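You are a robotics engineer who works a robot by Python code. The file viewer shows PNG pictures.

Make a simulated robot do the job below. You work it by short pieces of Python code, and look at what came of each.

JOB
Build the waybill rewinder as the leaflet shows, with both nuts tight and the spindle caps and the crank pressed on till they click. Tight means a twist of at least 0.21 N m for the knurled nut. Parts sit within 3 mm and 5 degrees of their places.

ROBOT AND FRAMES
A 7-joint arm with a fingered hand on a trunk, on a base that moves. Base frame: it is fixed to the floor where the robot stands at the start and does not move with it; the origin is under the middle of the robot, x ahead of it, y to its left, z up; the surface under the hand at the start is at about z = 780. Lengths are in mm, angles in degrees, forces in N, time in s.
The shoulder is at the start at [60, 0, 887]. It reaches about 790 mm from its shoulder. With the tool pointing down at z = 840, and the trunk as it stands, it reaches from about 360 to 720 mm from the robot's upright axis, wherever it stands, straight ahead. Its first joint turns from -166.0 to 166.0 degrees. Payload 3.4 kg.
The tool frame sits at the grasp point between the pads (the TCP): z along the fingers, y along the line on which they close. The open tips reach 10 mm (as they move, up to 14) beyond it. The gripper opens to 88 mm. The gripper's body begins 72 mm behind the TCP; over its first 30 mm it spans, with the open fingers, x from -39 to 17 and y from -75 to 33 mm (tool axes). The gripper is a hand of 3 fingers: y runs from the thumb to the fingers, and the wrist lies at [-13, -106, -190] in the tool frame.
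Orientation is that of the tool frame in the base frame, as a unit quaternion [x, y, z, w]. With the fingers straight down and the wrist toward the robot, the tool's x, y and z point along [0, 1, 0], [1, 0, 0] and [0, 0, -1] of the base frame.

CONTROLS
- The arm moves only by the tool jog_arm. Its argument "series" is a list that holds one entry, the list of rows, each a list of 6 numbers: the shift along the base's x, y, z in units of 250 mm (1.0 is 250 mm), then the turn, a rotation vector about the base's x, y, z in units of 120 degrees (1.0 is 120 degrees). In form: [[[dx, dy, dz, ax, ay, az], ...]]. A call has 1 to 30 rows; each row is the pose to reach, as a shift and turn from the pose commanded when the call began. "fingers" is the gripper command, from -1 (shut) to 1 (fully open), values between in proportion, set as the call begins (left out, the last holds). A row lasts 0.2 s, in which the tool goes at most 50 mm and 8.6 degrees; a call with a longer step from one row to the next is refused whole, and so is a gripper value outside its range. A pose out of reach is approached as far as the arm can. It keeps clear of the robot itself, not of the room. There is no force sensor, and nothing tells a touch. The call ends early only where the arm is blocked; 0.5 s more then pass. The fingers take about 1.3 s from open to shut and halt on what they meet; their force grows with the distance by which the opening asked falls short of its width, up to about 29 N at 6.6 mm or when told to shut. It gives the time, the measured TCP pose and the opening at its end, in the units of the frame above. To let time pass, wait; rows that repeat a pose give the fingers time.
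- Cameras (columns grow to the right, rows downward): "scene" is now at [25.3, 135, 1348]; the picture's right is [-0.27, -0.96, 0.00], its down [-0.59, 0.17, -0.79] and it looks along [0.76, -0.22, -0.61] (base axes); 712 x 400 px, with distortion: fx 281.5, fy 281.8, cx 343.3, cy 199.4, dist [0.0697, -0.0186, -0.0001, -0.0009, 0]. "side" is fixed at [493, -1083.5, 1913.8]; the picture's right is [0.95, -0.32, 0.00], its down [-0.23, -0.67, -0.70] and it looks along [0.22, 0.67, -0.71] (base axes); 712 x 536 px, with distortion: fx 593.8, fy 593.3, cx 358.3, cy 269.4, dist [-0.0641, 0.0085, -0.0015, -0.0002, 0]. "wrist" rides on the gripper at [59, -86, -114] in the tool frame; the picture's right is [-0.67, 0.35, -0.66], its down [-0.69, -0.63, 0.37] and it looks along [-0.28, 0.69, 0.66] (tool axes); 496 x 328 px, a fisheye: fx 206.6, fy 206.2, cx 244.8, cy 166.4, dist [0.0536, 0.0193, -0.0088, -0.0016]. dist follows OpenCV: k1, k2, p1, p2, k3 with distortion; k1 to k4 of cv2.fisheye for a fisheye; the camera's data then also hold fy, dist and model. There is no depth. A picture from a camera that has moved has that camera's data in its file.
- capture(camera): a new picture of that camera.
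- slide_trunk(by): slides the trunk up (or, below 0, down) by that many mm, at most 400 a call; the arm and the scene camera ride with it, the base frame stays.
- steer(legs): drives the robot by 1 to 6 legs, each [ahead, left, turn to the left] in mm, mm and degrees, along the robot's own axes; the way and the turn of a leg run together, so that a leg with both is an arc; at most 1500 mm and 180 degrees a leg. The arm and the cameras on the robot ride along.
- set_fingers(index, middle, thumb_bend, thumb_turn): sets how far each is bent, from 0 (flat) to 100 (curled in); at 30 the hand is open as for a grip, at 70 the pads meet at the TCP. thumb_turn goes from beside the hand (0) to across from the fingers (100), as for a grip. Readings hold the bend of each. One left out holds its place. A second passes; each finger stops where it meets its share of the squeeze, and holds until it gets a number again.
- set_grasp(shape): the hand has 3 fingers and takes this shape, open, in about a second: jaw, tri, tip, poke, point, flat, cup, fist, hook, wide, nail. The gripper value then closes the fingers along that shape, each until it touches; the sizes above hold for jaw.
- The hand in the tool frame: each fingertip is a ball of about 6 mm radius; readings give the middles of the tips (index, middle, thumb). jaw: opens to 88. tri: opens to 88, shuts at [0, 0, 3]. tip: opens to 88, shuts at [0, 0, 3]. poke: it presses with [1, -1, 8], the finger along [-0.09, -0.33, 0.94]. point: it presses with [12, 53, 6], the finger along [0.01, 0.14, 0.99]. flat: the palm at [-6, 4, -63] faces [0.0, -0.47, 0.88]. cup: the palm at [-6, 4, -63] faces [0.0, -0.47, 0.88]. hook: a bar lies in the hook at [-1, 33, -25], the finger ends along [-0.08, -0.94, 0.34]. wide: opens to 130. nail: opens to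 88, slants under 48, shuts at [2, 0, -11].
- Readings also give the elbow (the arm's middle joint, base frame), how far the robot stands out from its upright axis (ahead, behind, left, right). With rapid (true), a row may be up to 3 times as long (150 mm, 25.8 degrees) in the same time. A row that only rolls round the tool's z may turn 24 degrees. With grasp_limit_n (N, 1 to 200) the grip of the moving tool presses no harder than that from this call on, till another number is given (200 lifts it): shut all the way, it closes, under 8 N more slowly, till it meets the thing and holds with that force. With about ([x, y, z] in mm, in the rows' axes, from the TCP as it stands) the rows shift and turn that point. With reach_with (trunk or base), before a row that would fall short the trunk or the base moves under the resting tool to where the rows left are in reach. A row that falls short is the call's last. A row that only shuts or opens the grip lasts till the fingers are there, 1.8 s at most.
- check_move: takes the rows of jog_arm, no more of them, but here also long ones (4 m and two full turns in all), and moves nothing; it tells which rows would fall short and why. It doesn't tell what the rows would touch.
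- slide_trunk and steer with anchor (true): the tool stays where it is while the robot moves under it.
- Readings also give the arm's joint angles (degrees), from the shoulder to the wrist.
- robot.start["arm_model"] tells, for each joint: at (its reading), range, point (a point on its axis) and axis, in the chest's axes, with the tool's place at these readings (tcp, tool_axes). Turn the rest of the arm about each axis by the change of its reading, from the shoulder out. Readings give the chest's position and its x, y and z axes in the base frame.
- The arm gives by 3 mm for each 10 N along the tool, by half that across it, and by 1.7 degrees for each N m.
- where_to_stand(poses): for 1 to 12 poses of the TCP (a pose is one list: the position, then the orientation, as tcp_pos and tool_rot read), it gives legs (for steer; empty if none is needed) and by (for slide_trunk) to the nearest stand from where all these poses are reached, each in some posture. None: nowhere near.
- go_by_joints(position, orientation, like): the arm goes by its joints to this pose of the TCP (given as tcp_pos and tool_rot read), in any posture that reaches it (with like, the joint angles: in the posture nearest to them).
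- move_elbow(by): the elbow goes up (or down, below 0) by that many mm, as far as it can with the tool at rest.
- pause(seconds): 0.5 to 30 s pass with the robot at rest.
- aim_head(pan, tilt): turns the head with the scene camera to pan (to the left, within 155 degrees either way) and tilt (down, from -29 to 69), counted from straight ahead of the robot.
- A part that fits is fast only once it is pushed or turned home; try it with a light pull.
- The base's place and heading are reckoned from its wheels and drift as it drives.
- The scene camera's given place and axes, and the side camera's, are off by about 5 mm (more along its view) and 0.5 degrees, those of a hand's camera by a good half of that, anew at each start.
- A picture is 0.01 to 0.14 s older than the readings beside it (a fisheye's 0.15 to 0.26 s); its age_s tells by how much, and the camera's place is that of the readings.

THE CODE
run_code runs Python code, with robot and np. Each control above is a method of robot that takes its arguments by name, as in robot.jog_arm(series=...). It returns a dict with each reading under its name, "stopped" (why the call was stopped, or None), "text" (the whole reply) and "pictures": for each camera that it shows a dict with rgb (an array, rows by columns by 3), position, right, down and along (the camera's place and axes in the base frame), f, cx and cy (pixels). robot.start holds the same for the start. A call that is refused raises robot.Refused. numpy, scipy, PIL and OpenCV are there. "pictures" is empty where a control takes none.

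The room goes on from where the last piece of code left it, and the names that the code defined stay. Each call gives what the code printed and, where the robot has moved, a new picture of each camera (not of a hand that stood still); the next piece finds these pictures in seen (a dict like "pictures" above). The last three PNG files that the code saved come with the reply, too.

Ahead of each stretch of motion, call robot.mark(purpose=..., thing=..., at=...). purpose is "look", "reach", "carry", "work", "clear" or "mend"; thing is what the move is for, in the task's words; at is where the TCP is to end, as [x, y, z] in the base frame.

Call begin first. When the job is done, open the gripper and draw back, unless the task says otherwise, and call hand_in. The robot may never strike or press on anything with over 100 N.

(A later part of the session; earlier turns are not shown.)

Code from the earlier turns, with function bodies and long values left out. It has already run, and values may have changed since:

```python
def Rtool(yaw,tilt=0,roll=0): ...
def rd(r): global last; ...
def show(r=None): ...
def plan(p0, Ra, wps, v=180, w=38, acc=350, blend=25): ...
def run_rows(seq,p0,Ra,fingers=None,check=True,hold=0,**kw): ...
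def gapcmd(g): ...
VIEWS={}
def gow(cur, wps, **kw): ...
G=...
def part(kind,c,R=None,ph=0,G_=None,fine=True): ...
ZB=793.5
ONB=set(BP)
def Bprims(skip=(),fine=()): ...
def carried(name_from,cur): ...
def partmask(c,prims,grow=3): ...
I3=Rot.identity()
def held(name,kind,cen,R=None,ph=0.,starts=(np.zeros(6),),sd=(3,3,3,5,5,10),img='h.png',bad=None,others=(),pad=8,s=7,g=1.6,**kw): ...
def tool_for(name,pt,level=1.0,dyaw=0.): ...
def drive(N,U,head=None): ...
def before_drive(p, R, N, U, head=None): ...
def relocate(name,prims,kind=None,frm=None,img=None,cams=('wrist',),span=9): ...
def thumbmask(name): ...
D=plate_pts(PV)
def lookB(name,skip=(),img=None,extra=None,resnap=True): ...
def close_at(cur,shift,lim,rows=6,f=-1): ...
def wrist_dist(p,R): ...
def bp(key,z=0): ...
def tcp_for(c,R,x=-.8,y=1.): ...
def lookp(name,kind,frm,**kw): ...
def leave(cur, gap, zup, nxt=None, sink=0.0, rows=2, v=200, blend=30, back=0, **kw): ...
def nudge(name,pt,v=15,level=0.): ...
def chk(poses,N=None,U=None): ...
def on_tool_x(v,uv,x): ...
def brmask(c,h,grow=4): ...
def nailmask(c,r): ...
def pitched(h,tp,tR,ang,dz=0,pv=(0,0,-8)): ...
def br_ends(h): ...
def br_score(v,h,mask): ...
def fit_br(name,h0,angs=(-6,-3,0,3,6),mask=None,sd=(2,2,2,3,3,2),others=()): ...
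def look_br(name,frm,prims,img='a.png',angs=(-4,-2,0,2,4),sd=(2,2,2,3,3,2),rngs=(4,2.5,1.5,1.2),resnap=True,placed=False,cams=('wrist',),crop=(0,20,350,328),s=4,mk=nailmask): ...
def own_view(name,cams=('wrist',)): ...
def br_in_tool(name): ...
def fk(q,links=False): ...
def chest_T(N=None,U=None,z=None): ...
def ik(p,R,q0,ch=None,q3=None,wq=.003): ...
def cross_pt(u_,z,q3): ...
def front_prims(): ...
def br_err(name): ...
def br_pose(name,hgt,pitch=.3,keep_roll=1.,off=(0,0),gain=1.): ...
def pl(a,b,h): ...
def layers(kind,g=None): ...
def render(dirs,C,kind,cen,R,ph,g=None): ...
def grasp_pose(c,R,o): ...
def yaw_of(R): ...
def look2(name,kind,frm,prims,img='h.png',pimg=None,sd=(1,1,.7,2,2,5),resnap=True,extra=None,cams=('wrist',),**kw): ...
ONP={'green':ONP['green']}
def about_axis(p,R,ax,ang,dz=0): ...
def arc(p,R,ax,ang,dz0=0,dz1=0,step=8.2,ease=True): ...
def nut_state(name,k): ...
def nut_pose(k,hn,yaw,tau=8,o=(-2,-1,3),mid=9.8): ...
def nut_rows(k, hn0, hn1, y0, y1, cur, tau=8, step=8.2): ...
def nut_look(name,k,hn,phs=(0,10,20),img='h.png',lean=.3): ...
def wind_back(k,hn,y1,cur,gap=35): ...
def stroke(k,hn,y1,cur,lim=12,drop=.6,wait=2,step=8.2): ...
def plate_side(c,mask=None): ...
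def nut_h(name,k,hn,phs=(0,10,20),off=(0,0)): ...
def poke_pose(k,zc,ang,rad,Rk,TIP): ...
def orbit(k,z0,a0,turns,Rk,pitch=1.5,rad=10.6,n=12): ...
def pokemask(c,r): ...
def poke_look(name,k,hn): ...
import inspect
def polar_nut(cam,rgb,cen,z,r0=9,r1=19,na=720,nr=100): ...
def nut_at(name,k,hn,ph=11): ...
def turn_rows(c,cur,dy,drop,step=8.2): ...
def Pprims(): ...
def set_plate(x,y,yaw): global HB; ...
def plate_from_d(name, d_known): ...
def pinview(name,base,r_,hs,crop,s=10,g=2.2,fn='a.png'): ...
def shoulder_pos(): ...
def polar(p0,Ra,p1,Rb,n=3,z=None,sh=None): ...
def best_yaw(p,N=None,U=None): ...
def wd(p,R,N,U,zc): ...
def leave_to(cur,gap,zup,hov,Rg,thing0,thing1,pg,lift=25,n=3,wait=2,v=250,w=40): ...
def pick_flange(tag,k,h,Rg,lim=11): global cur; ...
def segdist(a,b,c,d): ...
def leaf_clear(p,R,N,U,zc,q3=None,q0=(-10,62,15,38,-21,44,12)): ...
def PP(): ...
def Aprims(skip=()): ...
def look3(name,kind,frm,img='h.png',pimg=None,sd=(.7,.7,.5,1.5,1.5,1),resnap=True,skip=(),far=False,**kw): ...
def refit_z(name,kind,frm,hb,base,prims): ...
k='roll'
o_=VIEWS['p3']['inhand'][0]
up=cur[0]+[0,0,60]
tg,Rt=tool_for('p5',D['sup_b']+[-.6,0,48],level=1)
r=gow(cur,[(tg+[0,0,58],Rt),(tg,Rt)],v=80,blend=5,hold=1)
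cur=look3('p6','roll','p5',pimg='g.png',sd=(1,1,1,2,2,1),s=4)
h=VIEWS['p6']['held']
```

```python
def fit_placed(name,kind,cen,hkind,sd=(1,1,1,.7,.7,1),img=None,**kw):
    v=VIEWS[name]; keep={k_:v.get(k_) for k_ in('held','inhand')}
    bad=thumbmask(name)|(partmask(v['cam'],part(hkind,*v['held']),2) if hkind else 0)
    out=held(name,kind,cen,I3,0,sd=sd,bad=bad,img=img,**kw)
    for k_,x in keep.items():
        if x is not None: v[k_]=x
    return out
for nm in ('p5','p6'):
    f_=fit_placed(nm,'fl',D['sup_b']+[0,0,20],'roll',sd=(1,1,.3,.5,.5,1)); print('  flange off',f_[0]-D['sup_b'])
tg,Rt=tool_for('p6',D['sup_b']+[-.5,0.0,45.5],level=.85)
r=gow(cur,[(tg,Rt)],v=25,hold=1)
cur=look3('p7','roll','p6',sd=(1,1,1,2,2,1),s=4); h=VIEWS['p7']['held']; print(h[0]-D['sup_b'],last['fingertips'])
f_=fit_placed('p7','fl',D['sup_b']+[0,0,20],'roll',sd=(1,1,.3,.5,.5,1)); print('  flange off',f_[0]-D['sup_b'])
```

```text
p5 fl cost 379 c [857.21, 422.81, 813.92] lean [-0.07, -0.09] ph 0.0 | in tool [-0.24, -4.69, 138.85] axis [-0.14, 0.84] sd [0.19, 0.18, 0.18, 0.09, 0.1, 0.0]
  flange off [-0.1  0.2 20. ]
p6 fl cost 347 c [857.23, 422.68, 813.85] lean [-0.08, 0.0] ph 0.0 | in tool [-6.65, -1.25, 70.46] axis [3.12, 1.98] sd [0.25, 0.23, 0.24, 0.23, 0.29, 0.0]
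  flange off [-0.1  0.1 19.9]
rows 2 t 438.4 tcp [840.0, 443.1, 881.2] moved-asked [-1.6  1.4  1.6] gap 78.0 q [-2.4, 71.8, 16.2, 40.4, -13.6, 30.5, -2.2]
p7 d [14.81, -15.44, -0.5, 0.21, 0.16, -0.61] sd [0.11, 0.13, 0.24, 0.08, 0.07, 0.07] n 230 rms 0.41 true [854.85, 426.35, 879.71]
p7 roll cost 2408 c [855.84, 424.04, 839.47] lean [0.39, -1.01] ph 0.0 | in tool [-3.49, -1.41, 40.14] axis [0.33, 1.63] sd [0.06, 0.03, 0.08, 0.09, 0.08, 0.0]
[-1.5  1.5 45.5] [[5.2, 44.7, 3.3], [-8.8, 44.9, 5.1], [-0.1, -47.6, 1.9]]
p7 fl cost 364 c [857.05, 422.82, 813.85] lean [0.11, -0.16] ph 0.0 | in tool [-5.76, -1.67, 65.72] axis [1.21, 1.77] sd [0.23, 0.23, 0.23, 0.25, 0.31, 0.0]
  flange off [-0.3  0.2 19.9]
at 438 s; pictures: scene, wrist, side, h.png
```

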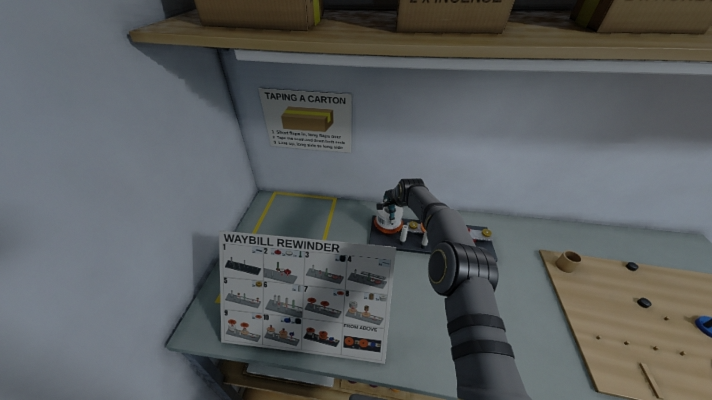

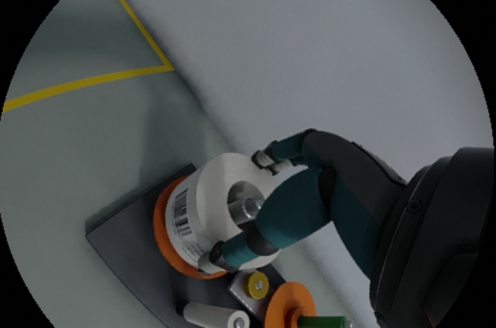

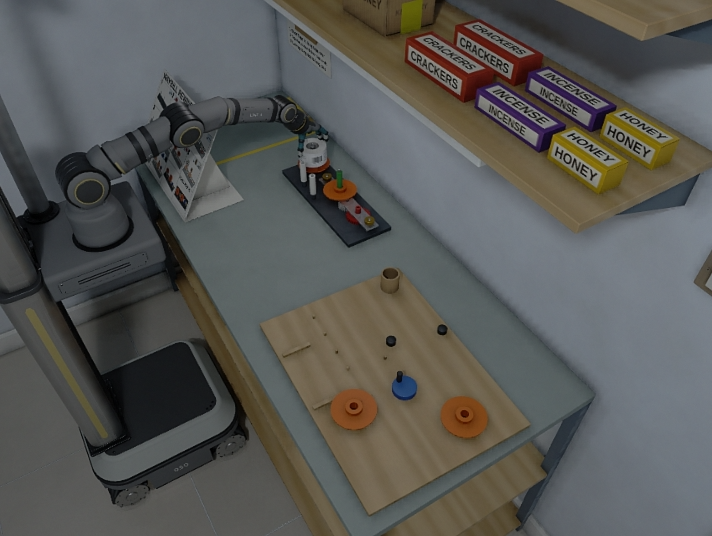

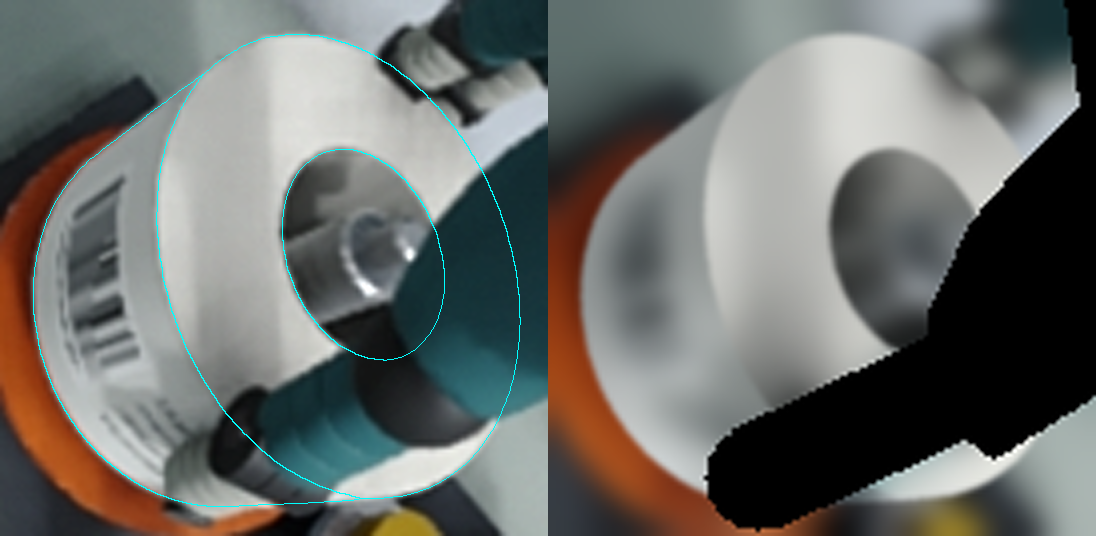

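```python
t1,Rt=tool_for('p7',D['sup_b']+[-.7,0.1,45.0],level=0); t2=t1-[0,0,4.3]
r=run_rows([(t1,Rt),(t1-[0,0,1.2],Rt),(t1-[0,0,2.8],Rt),(t2,Rt)],*cur,hold=1)
cur=look3('p8','roll','p7',sd=(1,1,1,2,2,1),s=4,img=None); h=VIEWS['p8']['held']; print(h[0]-D['sup_b'],cur[0]-t2,last['fingertips'])
```

```text
p8 d [14.97, -15.63, 0.02, 0.12, 0.14, -0.61] sd [0.1, 0.12, 0.23, 0.08, 0.07, 0.07] n 226 rms 0.41 true [856.71, 425.36, 874.62]
p8 roll cost 2404 c [857.04, 423.84, 834.33] lean [1.1, -2.03] ph 0.0 | in tool [-2.41, -1.64, 40.22] axis [-1.03, 1.81] sd [0.05, 0.03, 0.08, 0.1, 0.08, 0.0]
[-0.3  1.3 40.4] [ 1.1  0.4 -0.3] [[4.9, 43.8, 2.9], [-9.8, 44.4, 4.0], [-1.4, -48.4, 2.1]]
at 439 s; pictures: scene, wrist, side
```

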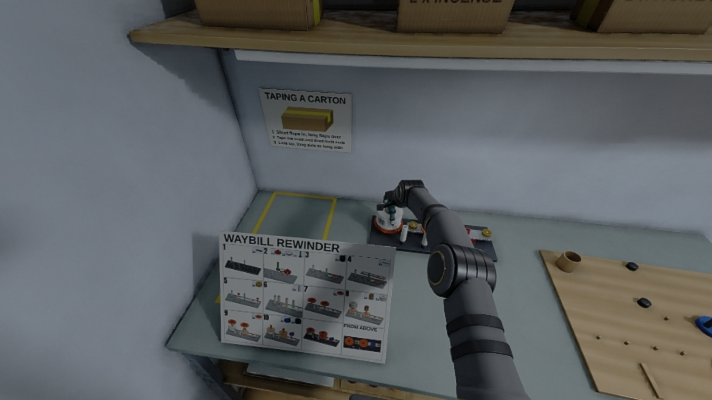

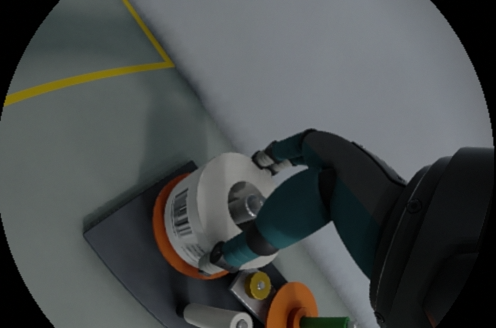

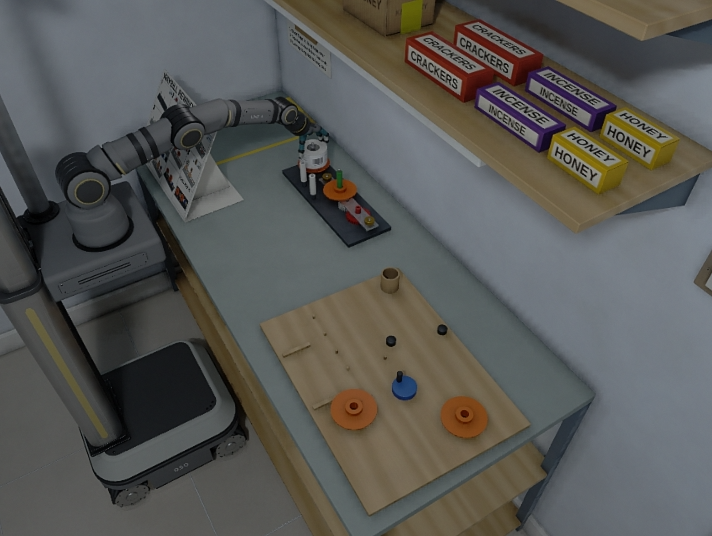

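```python
t2,Rt=tool_for('p8',D['sup_b']+[-.5,0.7,32.6],level=.4)
r=gow(cur,[(t2,Rt)],v=20,hold=1)
cur=look3('p9','roll','p8',sd=(1,1,1,2,2,1),s=4); h=VIEWS['p9']['held']; print(h[0]-D['sup_b'],cur[0]-t2,last['fingertips'])
```

```text
rows 3 t 440.3 tcp [842.6, 442.6, 868.7] moved-asked [ 0.7 -0.7  1.2] gap 78.1 q [-2.9, 72.8, 15.1, 40.6, -14.3, 28.7, -1.6]
p9 d [15.05, -16.97, -0.74, 0.15, 0.21, -0.57] sd [0.1, 0.11, 0.21, 0.08, 0.07, 0.06] n 224 rms 0.4 true [856.23, 424.75, 868.43]
p9 roll cost 2385 c [857.38, 422.56, 828.19] lean [0.04, -1.16] ph 0.0 | in tool [-2.75, -1.5, 40.19] axis [-0.66, 1.67] sd [0.06, 0.04, 0.09, 0.1, 0.09, 0.0]
[ 0.1 -0.  34.2] [ 0.  -0.6  1.6] [[5.3, 45.5, 3.5], [-9.8, 44.4, 4.0], [-1.4, -48.4, 2.1]]
at 440 s; pictures: scene, wrist, side, h.png
```

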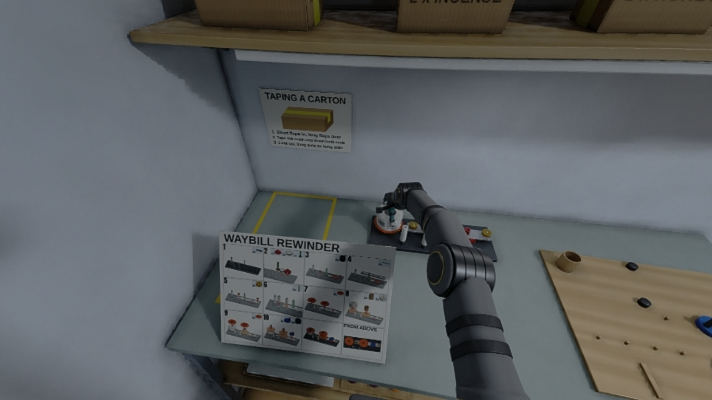

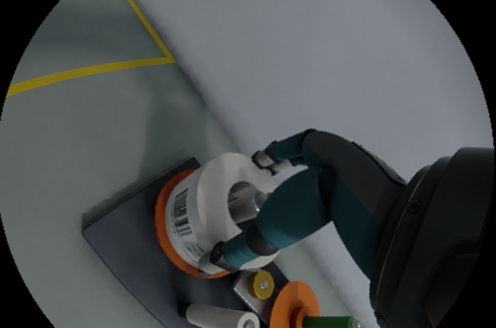

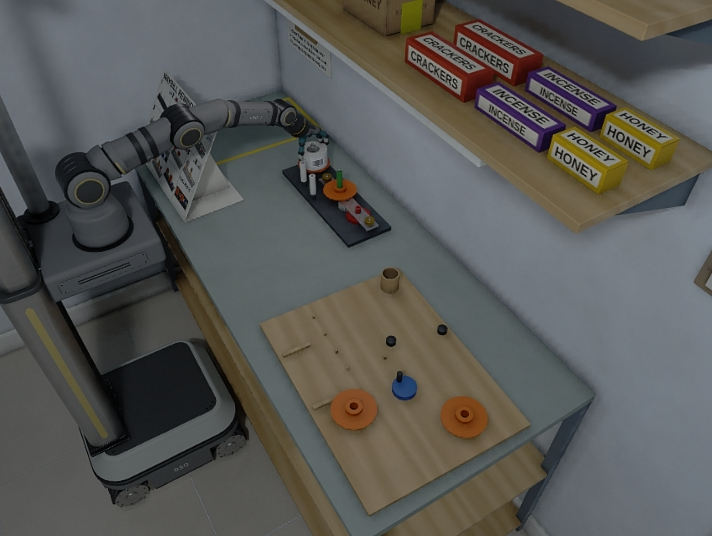

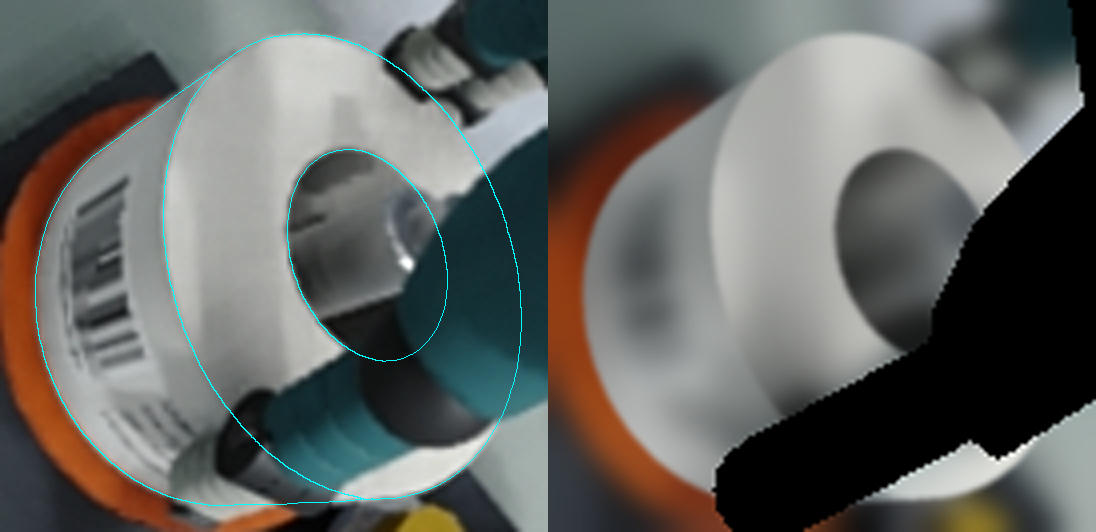

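```python
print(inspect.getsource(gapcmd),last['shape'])
_gap0=gapcmd
def gapcmd(g): return float(np.clip(g/65.-1,-1,1)) if last.get('shape')=='wide' else _gap0(g)
ONP['roll']=(D['sup_b']+[0,0,32.8],I3,0.)
k='core'; U_=-22; Rg=Rtool(best_yaw(bp(k),212,U_)+3,1.0); pg=grasp_pose(bp(k,38),Rg,[-2,-1,2.6]); hov=pg+[5,-3,50]
print(wd(pg,Rg,211,U_,1096))
robot.mark(purpose='clear',thing='paper roll',at=[float(x) for x in np.r_[cur[0][:2],920]])
pb,Rb=before_drive(hov,Rg,215,U_); up=np.r_[cur[0][:2],914]; c1=(cur[0]+[0,0,1],cur[1])
seq=[c1]*2+plan(c1[0],c1[1],[(cur[0]+[0,0,22],None,120),(up,None,170),(up+[0,0,12],None)]+polar(up+[0,0,14],cur[1],pb+[0,0,35],Rb,3)+[(pb,Rb)],v=250,w=40,blend=40)
r=run_rows(seq[:6],*cur,fingers=gapcmd(98)) if False else None
robot.mark(purpose='reach',thing='cardboard core',at=[float(x) for x in pg])
r=run_rows(seq,*cur,fingers=gapcmd(98)); show(r)
r=drive(215,U_); show(r)
cur=relocate('c1',Bprims(),img='g.png',span=12)
h=held('c1','core',bp(k),I3,0,sd=(2,2,.3,.3,.3,1),bad=thumbmask('c1'),s=5); print(h[0]-bp(k),cur[0]-pg)
```

```text
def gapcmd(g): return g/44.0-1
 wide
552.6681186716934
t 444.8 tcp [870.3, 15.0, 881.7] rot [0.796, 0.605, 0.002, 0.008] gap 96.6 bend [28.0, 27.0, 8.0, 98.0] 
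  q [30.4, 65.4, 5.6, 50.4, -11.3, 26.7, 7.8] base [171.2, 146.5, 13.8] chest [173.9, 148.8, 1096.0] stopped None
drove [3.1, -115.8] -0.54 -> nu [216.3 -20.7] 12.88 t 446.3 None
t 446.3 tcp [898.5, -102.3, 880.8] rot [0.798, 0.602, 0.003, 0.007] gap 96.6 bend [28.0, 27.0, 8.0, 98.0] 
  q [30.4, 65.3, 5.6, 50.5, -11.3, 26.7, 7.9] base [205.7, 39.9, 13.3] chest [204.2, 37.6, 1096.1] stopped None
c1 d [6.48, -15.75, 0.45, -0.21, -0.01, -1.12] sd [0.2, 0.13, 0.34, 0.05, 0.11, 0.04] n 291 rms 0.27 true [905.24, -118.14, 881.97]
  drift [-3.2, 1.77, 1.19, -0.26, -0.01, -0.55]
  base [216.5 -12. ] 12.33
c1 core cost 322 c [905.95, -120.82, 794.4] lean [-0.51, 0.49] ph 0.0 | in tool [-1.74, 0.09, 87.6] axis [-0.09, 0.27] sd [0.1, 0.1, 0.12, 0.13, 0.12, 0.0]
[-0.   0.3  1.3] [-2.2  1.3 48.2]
at 446 s; pictures: scene, wrist, side, g.png, h.png
```

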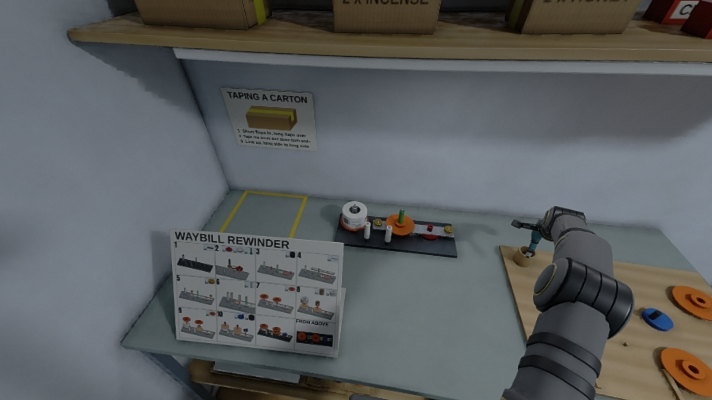

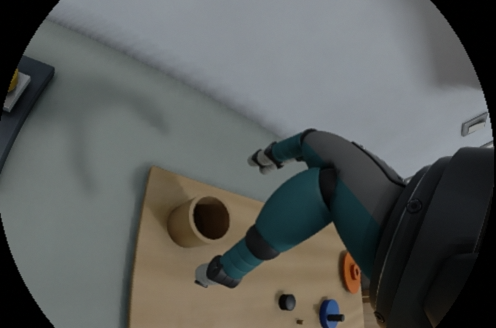

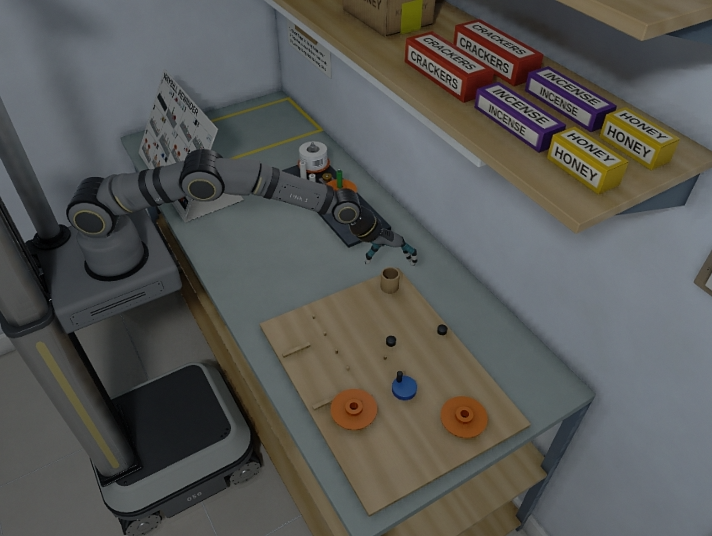

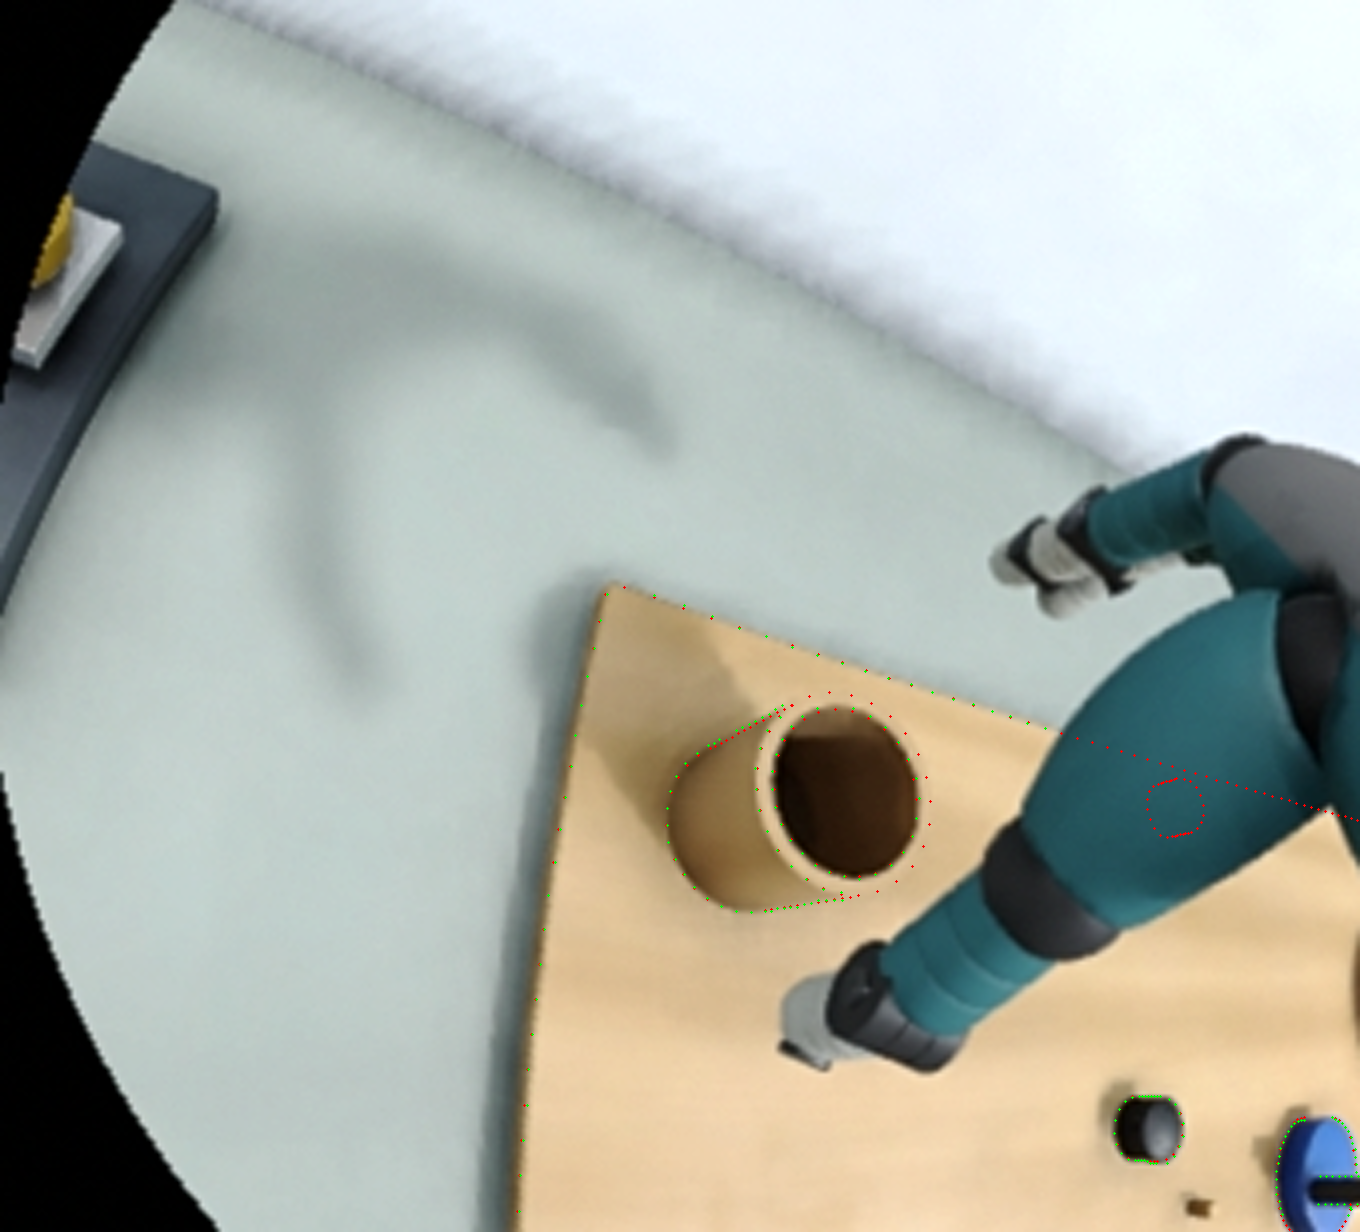

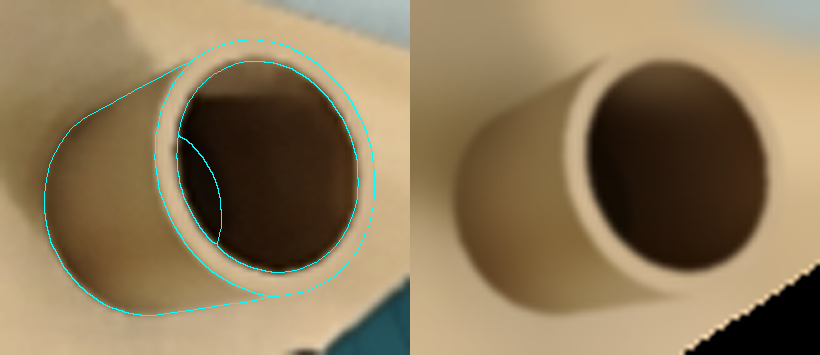

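```python
pg=grasp_pose(np.r_[h[0][:2],ZB+38],Rg,[-2,-1,2.6])
r=gow(cur,[(pg+[0,0,25],Rg),(pg,Rg,70)],v=110,blend=6,hold=1,fingers=gapcmd(62))
cur=lookB('c2')
for rr,RR,hh in ((18.95,22.93,50.29),(19.4,22.93,50.),(19.4,23.2,50.),(19.5,22.6,50.),(19.6,23.0,50.)):
    G['core_r'],G['core_R'],G['core_h']=rr,RR,hh
    for nm in ('c1','c2'): h=held(nm,'core',bp(k),I3,0,sd=(2,2,2,.3,.3,1),bad=thumbmask(nm),img=None)
print(cur[0]-pg,last['fingertips'])
```

```text
rows 5 t 447.8 tcp [900.8, -102.6, 833.4] moved-asked [0.1 0.7 0.8] gap 61.9 q [30.6, 72.5, 5.8, 46.7, -11.2, 22.8, 6.9]
c2 d [7.34, -16.96, -0.45, 0.14, 0.01, -0.94] sd [0.19, 0.14, 0.28, 0.06, 0.11, 0.06] n 141 rms 0.28 true [906.89, -120.83, 834.51]
c1 core cost 276 c [905.43, -119.66, 795.95] lean [-0.51, 0.12] ph 0.0 | in tool [-0.79, -0.73, 86.03] axis [-0.44, 0.37] sd [0.09, 0.1, 0.11, 0.14, 0.12, 0.0]
c2 core cost 490 c [905.72, -120.29, 794.49] lean [-0.73, 0.04] ph 0.0 | in tool [0.12, -2.11, 39.98] axis [-0.06, 0.48] sd [0.09, 0.09, 0.14, 0.13, 0.12, 0.0]
c1 core cost 272 c [906.01, -120.61, 793.97] lean [-0.01, -0.15] ph 0.0 | in tool [-1.52, 0.08, 88.02] axis [-0.55, 0.93] sd [0.09, 0.11, 0.12, 0.13, 0.11, 0.0]
c2 core cost 485 c [905.64, -120.45, 794.27] lean [-0.35, -0.34] ph 0.0 | in tool [-0.07, -2.15, 40.2] axis [-0.32, 0.95] sd [0.09, 0.08, 0.13, 0.13, 0.11, 0.0]
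c1 core cost 262 c [906.28, -120.99, 793.46] lean [-0.12, -0.08] ph 0.0 | in tool [-1.79, 0.44, 88.55] axis [-0.52, 0.81] sd [0.09, 0.1, 0.12, 0.13, 0.11, 0.0]
c2 core cost 476 c [905.95, -120.94, 793.8] lean [-0.37, -0.26] ph 0.0 | in tool [-0.45, -1.72, 40.68] axis [-0.25, 0.92] sd [0.09, 0.08, 0.13, 0.13, 0.12, 0.0]
c1 core cost 306 c [905.66, -120.62, 793.9] lean [0.41, -0.16] ph 0.0 | in tool [-1.62, -0.25, 88.09] axis [-0.43, 1.33] sd [0.09, 0.12, 0.14, 0.14, 0.11, 0.0]
c2 core cost 526 c [905.41, -119.98, 794.41] lean [-0.11, -0.67] ph 0.0 | in tool [0.32, -2.5, 40.06] axis [-0.57, 1.28] sd [0.09, 0.08, 0.13, 0.13, 0.11, 0.0]
c1 core cost 285 c [906.27, -121.11, 793.02] lean [0.2, -0.18] ph 0.0 | in tool [-1.91, 0.46, 88.99] axis [-0.52, 1.14] sd [0.09, 0.09, 0.11, 0.12, 0.11, 0.0]
c2 core cost 497 c [905.83, -120.72, 793.77] lean [-0.17, -0.49] ph 0.0 | in tool [-0.27, -1.9, 40.7] axis [-0.42, 1.18] sd [0.08, 0.07, 0.12, 0.13, 0.12, 0.0]
[-0.5 -1.6  0.8] [[5.9, 37.3, 2.5], [-9.1, 37.2, 3.2], [0.5, -36.8, 3.4]]
at 448 s; pictures: scene, wrist, side
```

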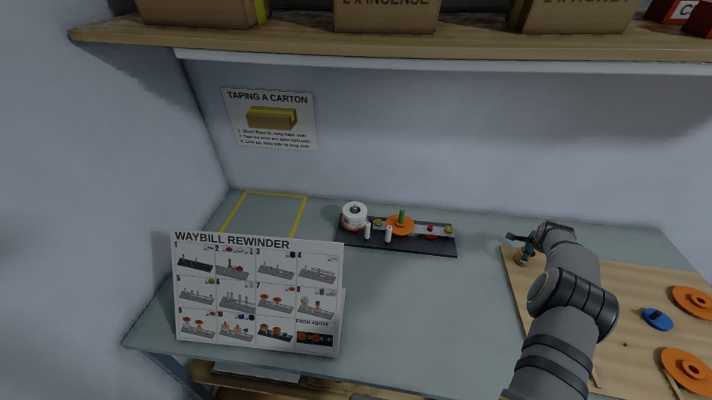

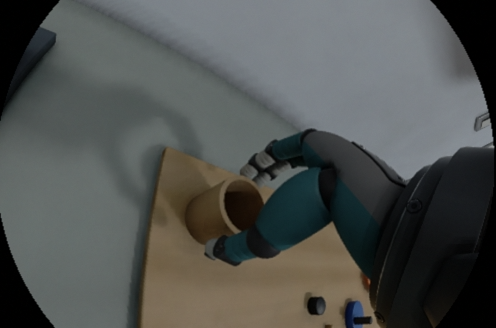

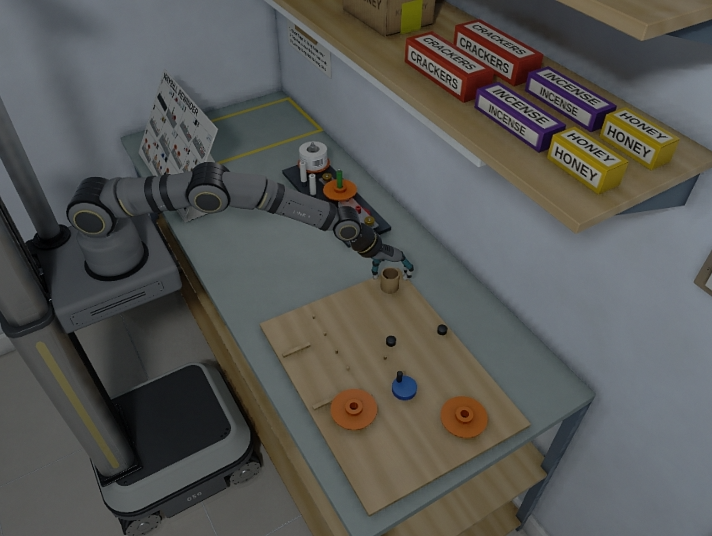

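```python
G['core_r'],G['core_R'],G['core_h']=19.42,23.3,50.
h=held('c2','core',bp(k),I3,0,sd=(2,2,2,.3,.3,1),bad=thumbmask('c2'),img=None)
pg=grasp_pose(h[0]+[0,0,37.5],Rg,[-2,-1.3,2.6])
r=close_at(cur,pg-cur[0],10,rows=6)
cur=lookB('c3',skip=(k,),extra=partmask(VIEWS['c2']['cam'],part('core',bp(k)),10))
h=held('c3','core',bp(k),I3,0,sd=(2,2,1,2,2,1),bad=thumbmask('c3'),img=None); print(h[0]-bp(k),last['fingertips'],last['bend'])
assert 33<last['finger_gap']<45 and np.linalg.norm(h[0]-bp(k))<3.5
ONB.discard(k)
Rt=Rtool(best_yaw(D['lo_t'])+2,1.0); o_=VIEWS['c3']['inhand'][0]; tg=D['lo_t']+[0,0,15]-Rt.apply(o_)
robot.mark(purpose='carry',thing='cardboard core',at=[float(x) for x in tg-[0,0,88]])
tg=tg+[-7,4,0]; up=cur[0]+[0,0,70]
r=gow(cur,[(cur[0]+[0,0,20],None,80),(up,None)]+polar(up+[0,0,35],cur[1],tg+[0,0,8],Rt,2)+[(tg,Rt)],v=230,w=36,blend=40,hold=1); show(r)
cur=look3('c4','core','c3',far=True,pimg='g.png',sd=(1,1,1,2,2,1),s=4); h=VIEWS['c4']['held']; print(h[0]-D['lo_t'],last['fingertips'])
```

```text
c2 core cost 476 c [906.03, -121.19, 793.63] lean [-0.3, -0.14] ph 0.0 | in tool [-0.66, -1.58, 40.85] axis [-0.12, 0.95] sd [0.09, 0.08, 0.12, 0.13, 0.12, 0.0]
t 449.6 gap 38.4 tips [[4.8, 23.8, 3.6], [-10.0, 25.7, 3.1], [-0.3, -28.2, 2.3]] None
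c3 d [6.93, -17.15, -1.07, -0.01, -0.01, -1.1] sd [0.36, 0.15, 0.42, 0.09, 0.12, 0.09] n 81 rms 0.26 true [907.93, -119.14, 832.57]
c3 core cost 623 c [906.49, -121.35, 793.0] lean [-0.28, -0.38] ph 0.0 | in tool [-2.52, -1.62, 39.55] axis [-0.45, 1.1] sd [0.08, 0.08, 0.13, 0.15, 0.12, 0.0]
[ 0.5 -0.3 -0.1] [[4.8, 23.8, 3.6], [-10.0, 25.7, 3.1], [-0.3, -28.2, 2.3]] [54.0, 53.0, 53.0, 100.0]
rows 14 t 453.6 tcp [881.2, 290.4, 954.0] moved-asked [-0.3  0.1 -0.7] gap 37.2 q [-3.1, 61.4, 9.3, 44.2, -14.6, 37.6, 10.0]
t 453.6 tcp [881.2, 290.4, 954.0] rot [0.595, 0.804, 0.005, 0.002] gap 37.2 bend [54.0, 53.0, 53.0, 100.0] 
  q [-3.1, 61.4, 9.3, 44.2, -14.6, 37.6, 10.0] base [205.6, 40.0, 13.3] chest [205.2, 40.1, 1096.5] stopped None
c4 d [13.2, -17.0, 0.67, -0.21, -0.02, -0.89] sd [0.12, 0.12, 0.12, 0.05, 0.05, 0.02] n 723 rms 0.32 true [893.39, 272.94, 954.4]
c4 core cost 697 c [892.38, 268.88, 914.63] lean [0.83, 0.65] ph 0.0 | in tool [-3.6, -2.51, 39.75] axis [0.36, 1.58] sd [0.17, 0.05, 0.19, 0.12, 0.17, 0.0]
[-1.9  2.5 15.2] [[4.9, 23.0, 4.0], [-9.3, 24.8, 3.4], [-0.3, -28.2, 2.3]]
at 454 s; pictures: scene, wrist, side, g.png, h.png
```

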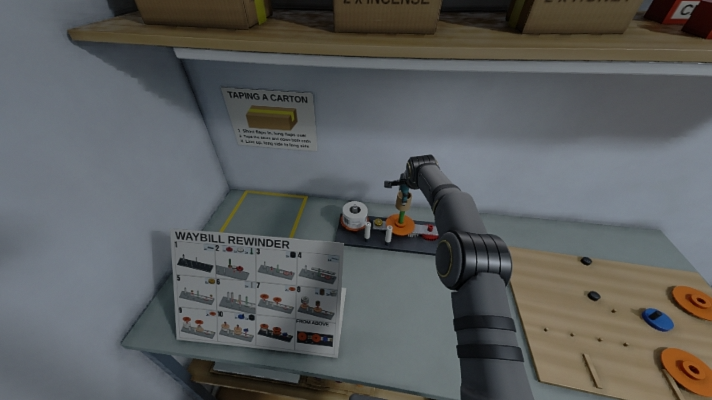

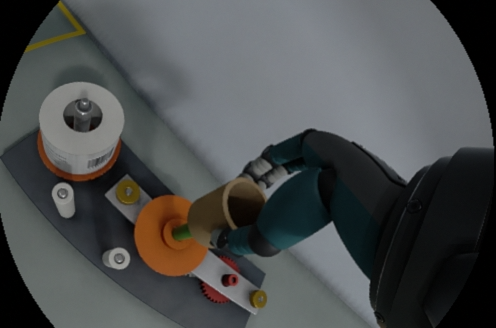

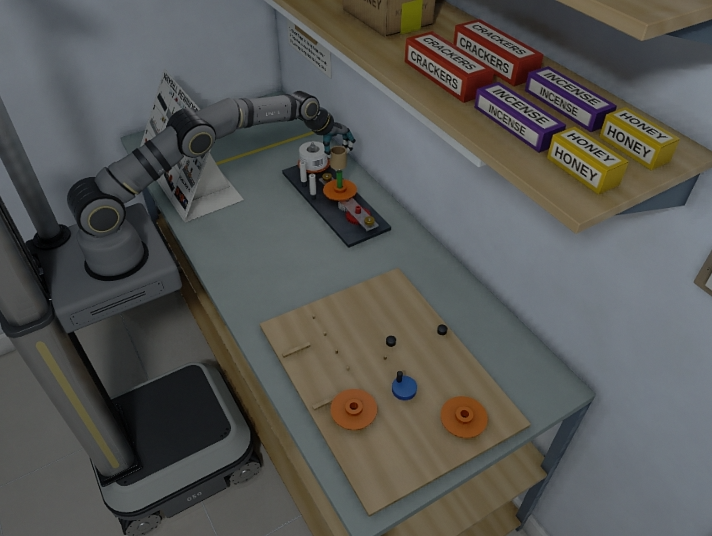

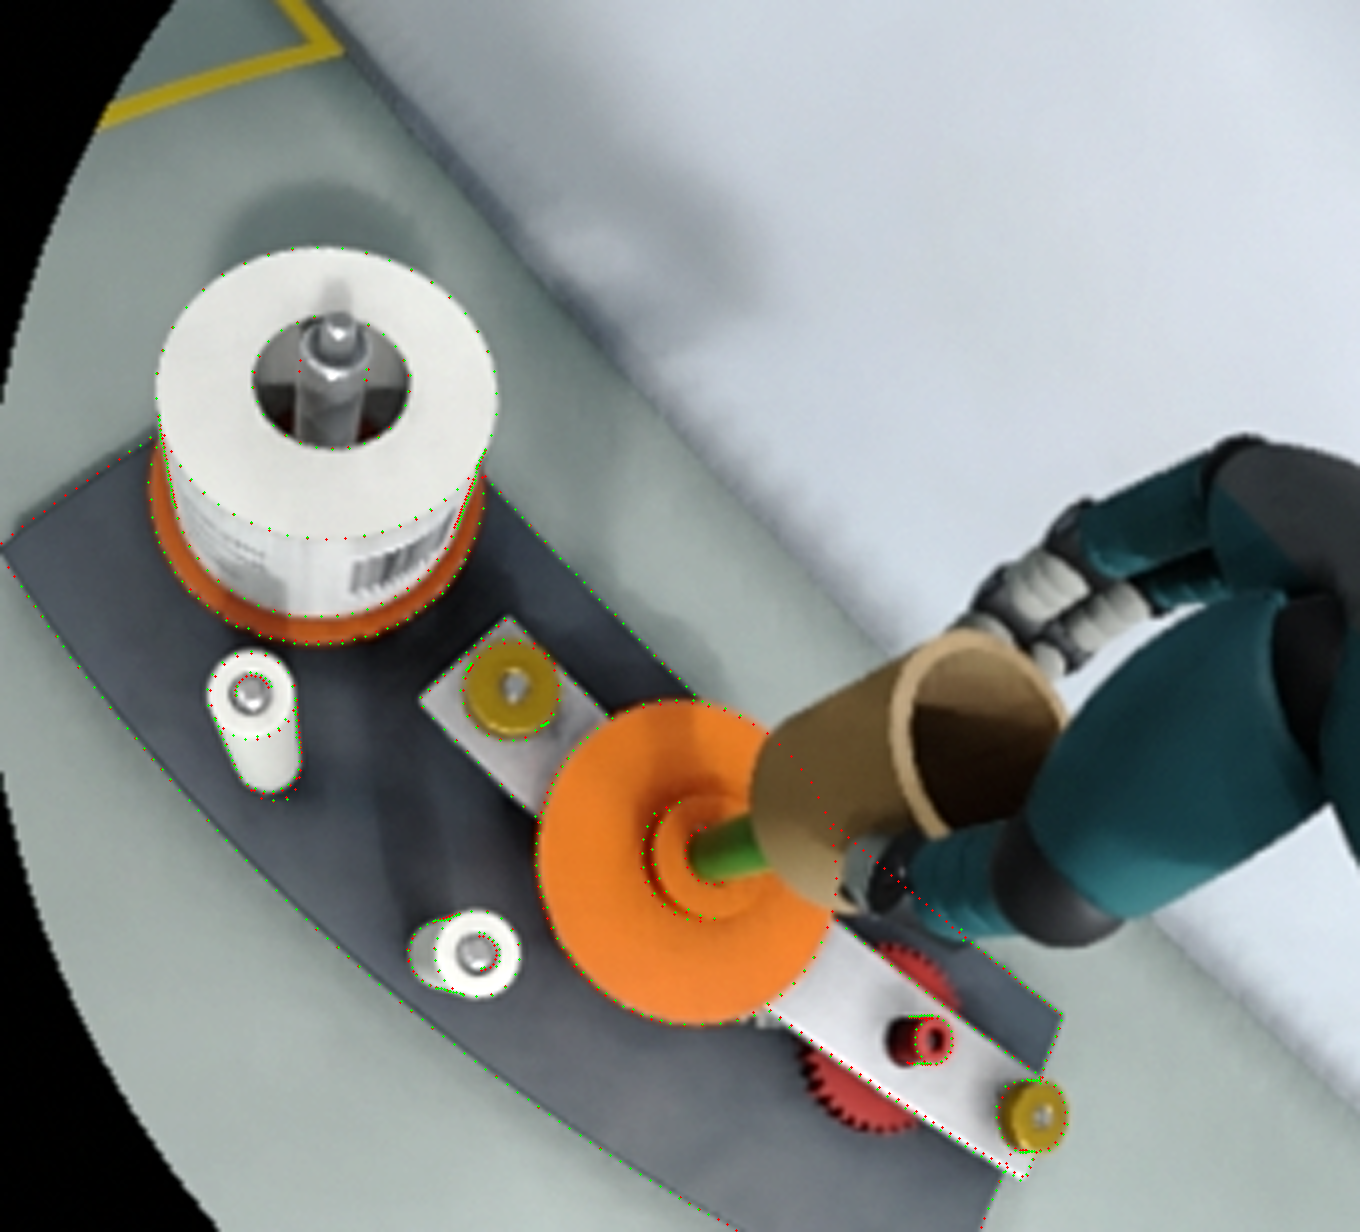

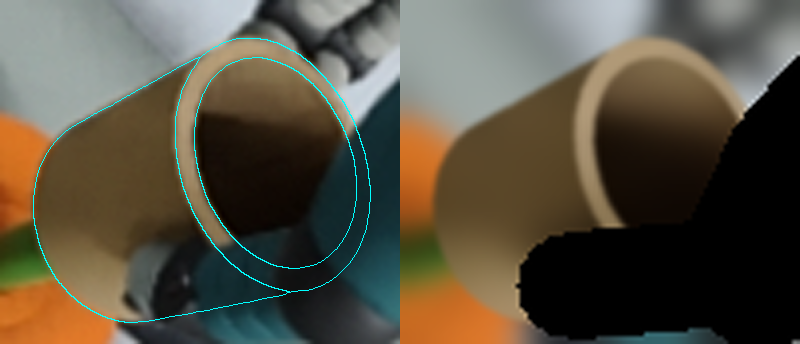

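```python
f_=fit_placed('c4','fl',ONP['fl3'][0],'core',sd=(1,1,1,.5,.5,1)); print('  flange lo',f_[0]-D['lo_b'])
f2_=fit_placed('c4','roll',ONP['roll'][0],'core',sd=(1,1,1,.5,.5,1)); print('  roll',f2_[0]-D['sup_b'])
tg,Rt=tool_for('c4',D['lo_b']+np.r_[(f_[0]-D['lo_b'])[:2]*.7,0]+[0,-.5,46.5],level=.7)
r=gow(cur,[(tg+[0,0,60],Rt),(tg,Rt)],v=85,blend=5,hold=1)
cur=look3('c5','core','c4',sd=(1,1,.6,2,2,1),s=4); h=VIEWS['c5']['held']; print(h[0]-D['lo_b'],last['fingertips'])
f_=fit_placed('c5','fl',ONP['fl3'][0],'core',sd=(1,1,.5,.5,.5,1)); print('  flange lo',f_[0]-D['lo_b'])
```

```text
c4 fl cost 773 c [894.96, 266.56, 814.22] lean [-0.32, -0.05] ph 0.0 | in tool [-6.48, -1.72, 140.18] axis [0.0, 0.28] sd [0.16, 0.17, 0.22, 0.09, 0.08, 0.0]
  flange lo [ 0.7  0.2 20.3]
c4 roll cost 1268 c [857.37, 422.24, 827.12] lean [-0.16, -0.01] ph 0.0 | in tool [153.51, 5.44, 127.25] axis [0.0, 0.44] sd [0.08, 0.09, 0.1, 0.03, 0.06, 0.0]
  roll [ 0.  -0.3 33.2]
rows 6 t 455.5 tcp [882.9, 286.2, 881.2] moved-asked [-0.3 -1.   1.4] gap 37.2 q [-3.4, 68.3, 7.7, 45.7, -15.1, 28.2, 11.2]
c5 d [12.89, -16.17, 0.09, -0.11, -0.05, -0.77] sd [0.06, 0.05, 0.08, 0.03, 0.04, 0.02] n 609 rms 0.38 true [896.47, 269.36, 880.53]
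c5 core cost 964 c [896.48, 265.34, 840.42] lean [-0.1, 0.38] ph 0.0 | in tool [-3.86, -2.13, 40.07] axis [0.37, 1.47] sd [0.23, 0.07, 0.23, 0.23, 0.19, 0.0]
[ 2.2 -1.  46.5] [[4.9, 23.0, 4.0], [-9.3, 24.8, 3.4], [-0.3, -28.2, 2.3]]
c5 fl cost 1045 c [894.83, 266.37, 814.34] lean [-0.18, -0.04] ph 0.0 | in tool [-2.39, -4.09, 66.11] axis [-0.01, 1.28] sd [0.14, 0.14, 0.15, 0.16, 0.19, 0.0]
  flange lo [ 0.6  0.  20.4]
at 455 s; pictures: scene, wrist, side, h.png
```

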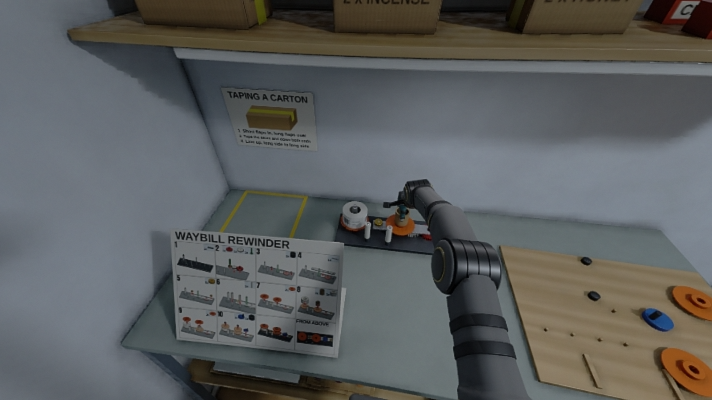

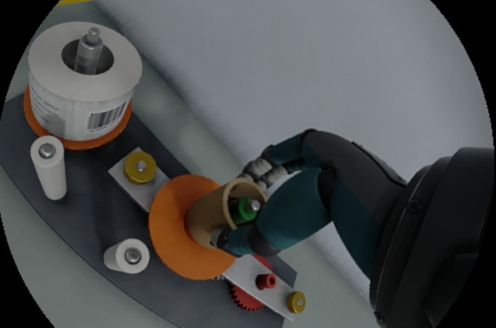

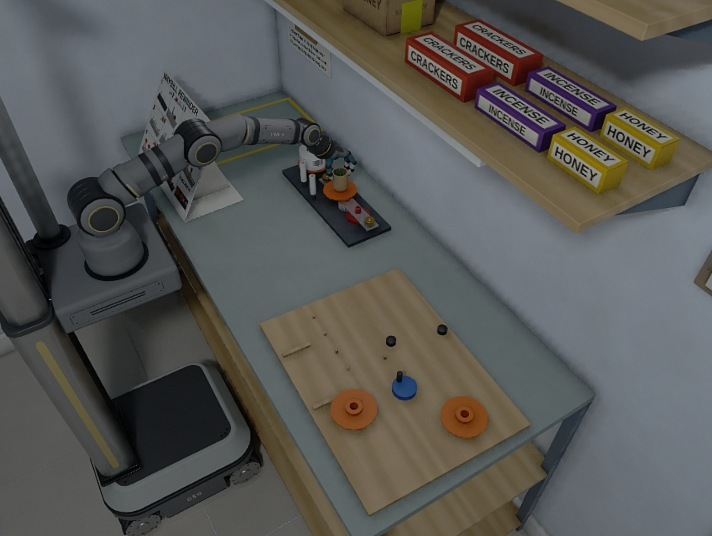

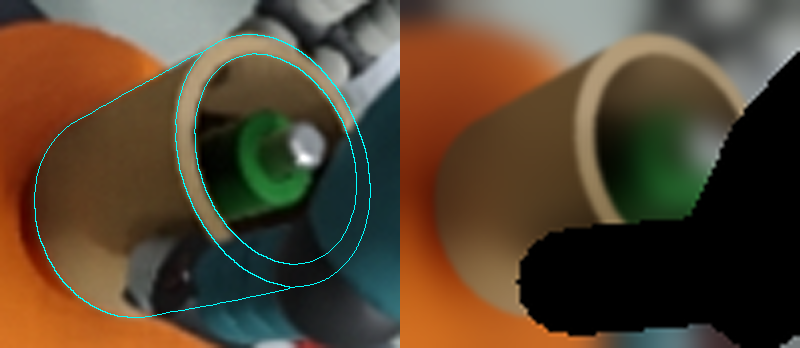

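```python
t1,Rt=tool_for('c5',D['lo_b']+[.6,0,45.5],level=0); t2=t1-[0,0,4.8]
r=run_rows([(t1,Rt),(t1-[0,0,.6],Rt),(t1-[0,0,2],Rt),(t1-[0,0,3.5],Rt),(t2,Rt)],*cur,hold=1)
cur=look3('c6','core','c5',sd=(1,1,.6,2,2,1),s=4); h=VIEWS['c6']['held']; print(h[0]-D['lo_b'],cur[0]-t2,last['fingertips'])
```

```text
c6 d [12.13, -15.72, 1.41, -0.07, -0.01, -0.86] sd [0.05, 0.05, 0.08, 0.03, 0.04, 0.02] n 602 rms 0.39 true [894.3, 270.74, 874.91]
c6 core cost 888 c [894.14, 266.85, 834.62] lean [0.13, 0.34] ph 0.0 | in tool [-3.67, -2.24, 40.24] axis [0.27, 1.65] sd [0.24, 0.06, 0.25, 0.22, 0.19, 0.0]
[-0.1  0.5 40.7] [-0.6  0.3  0.2] [[4.9, 23.0, 4.0], [-9.3, 24.8, 3.4], [-0.3, -28.2, 2.3]]
at 457 s; pictures: scene, wrist, side, h.png
```

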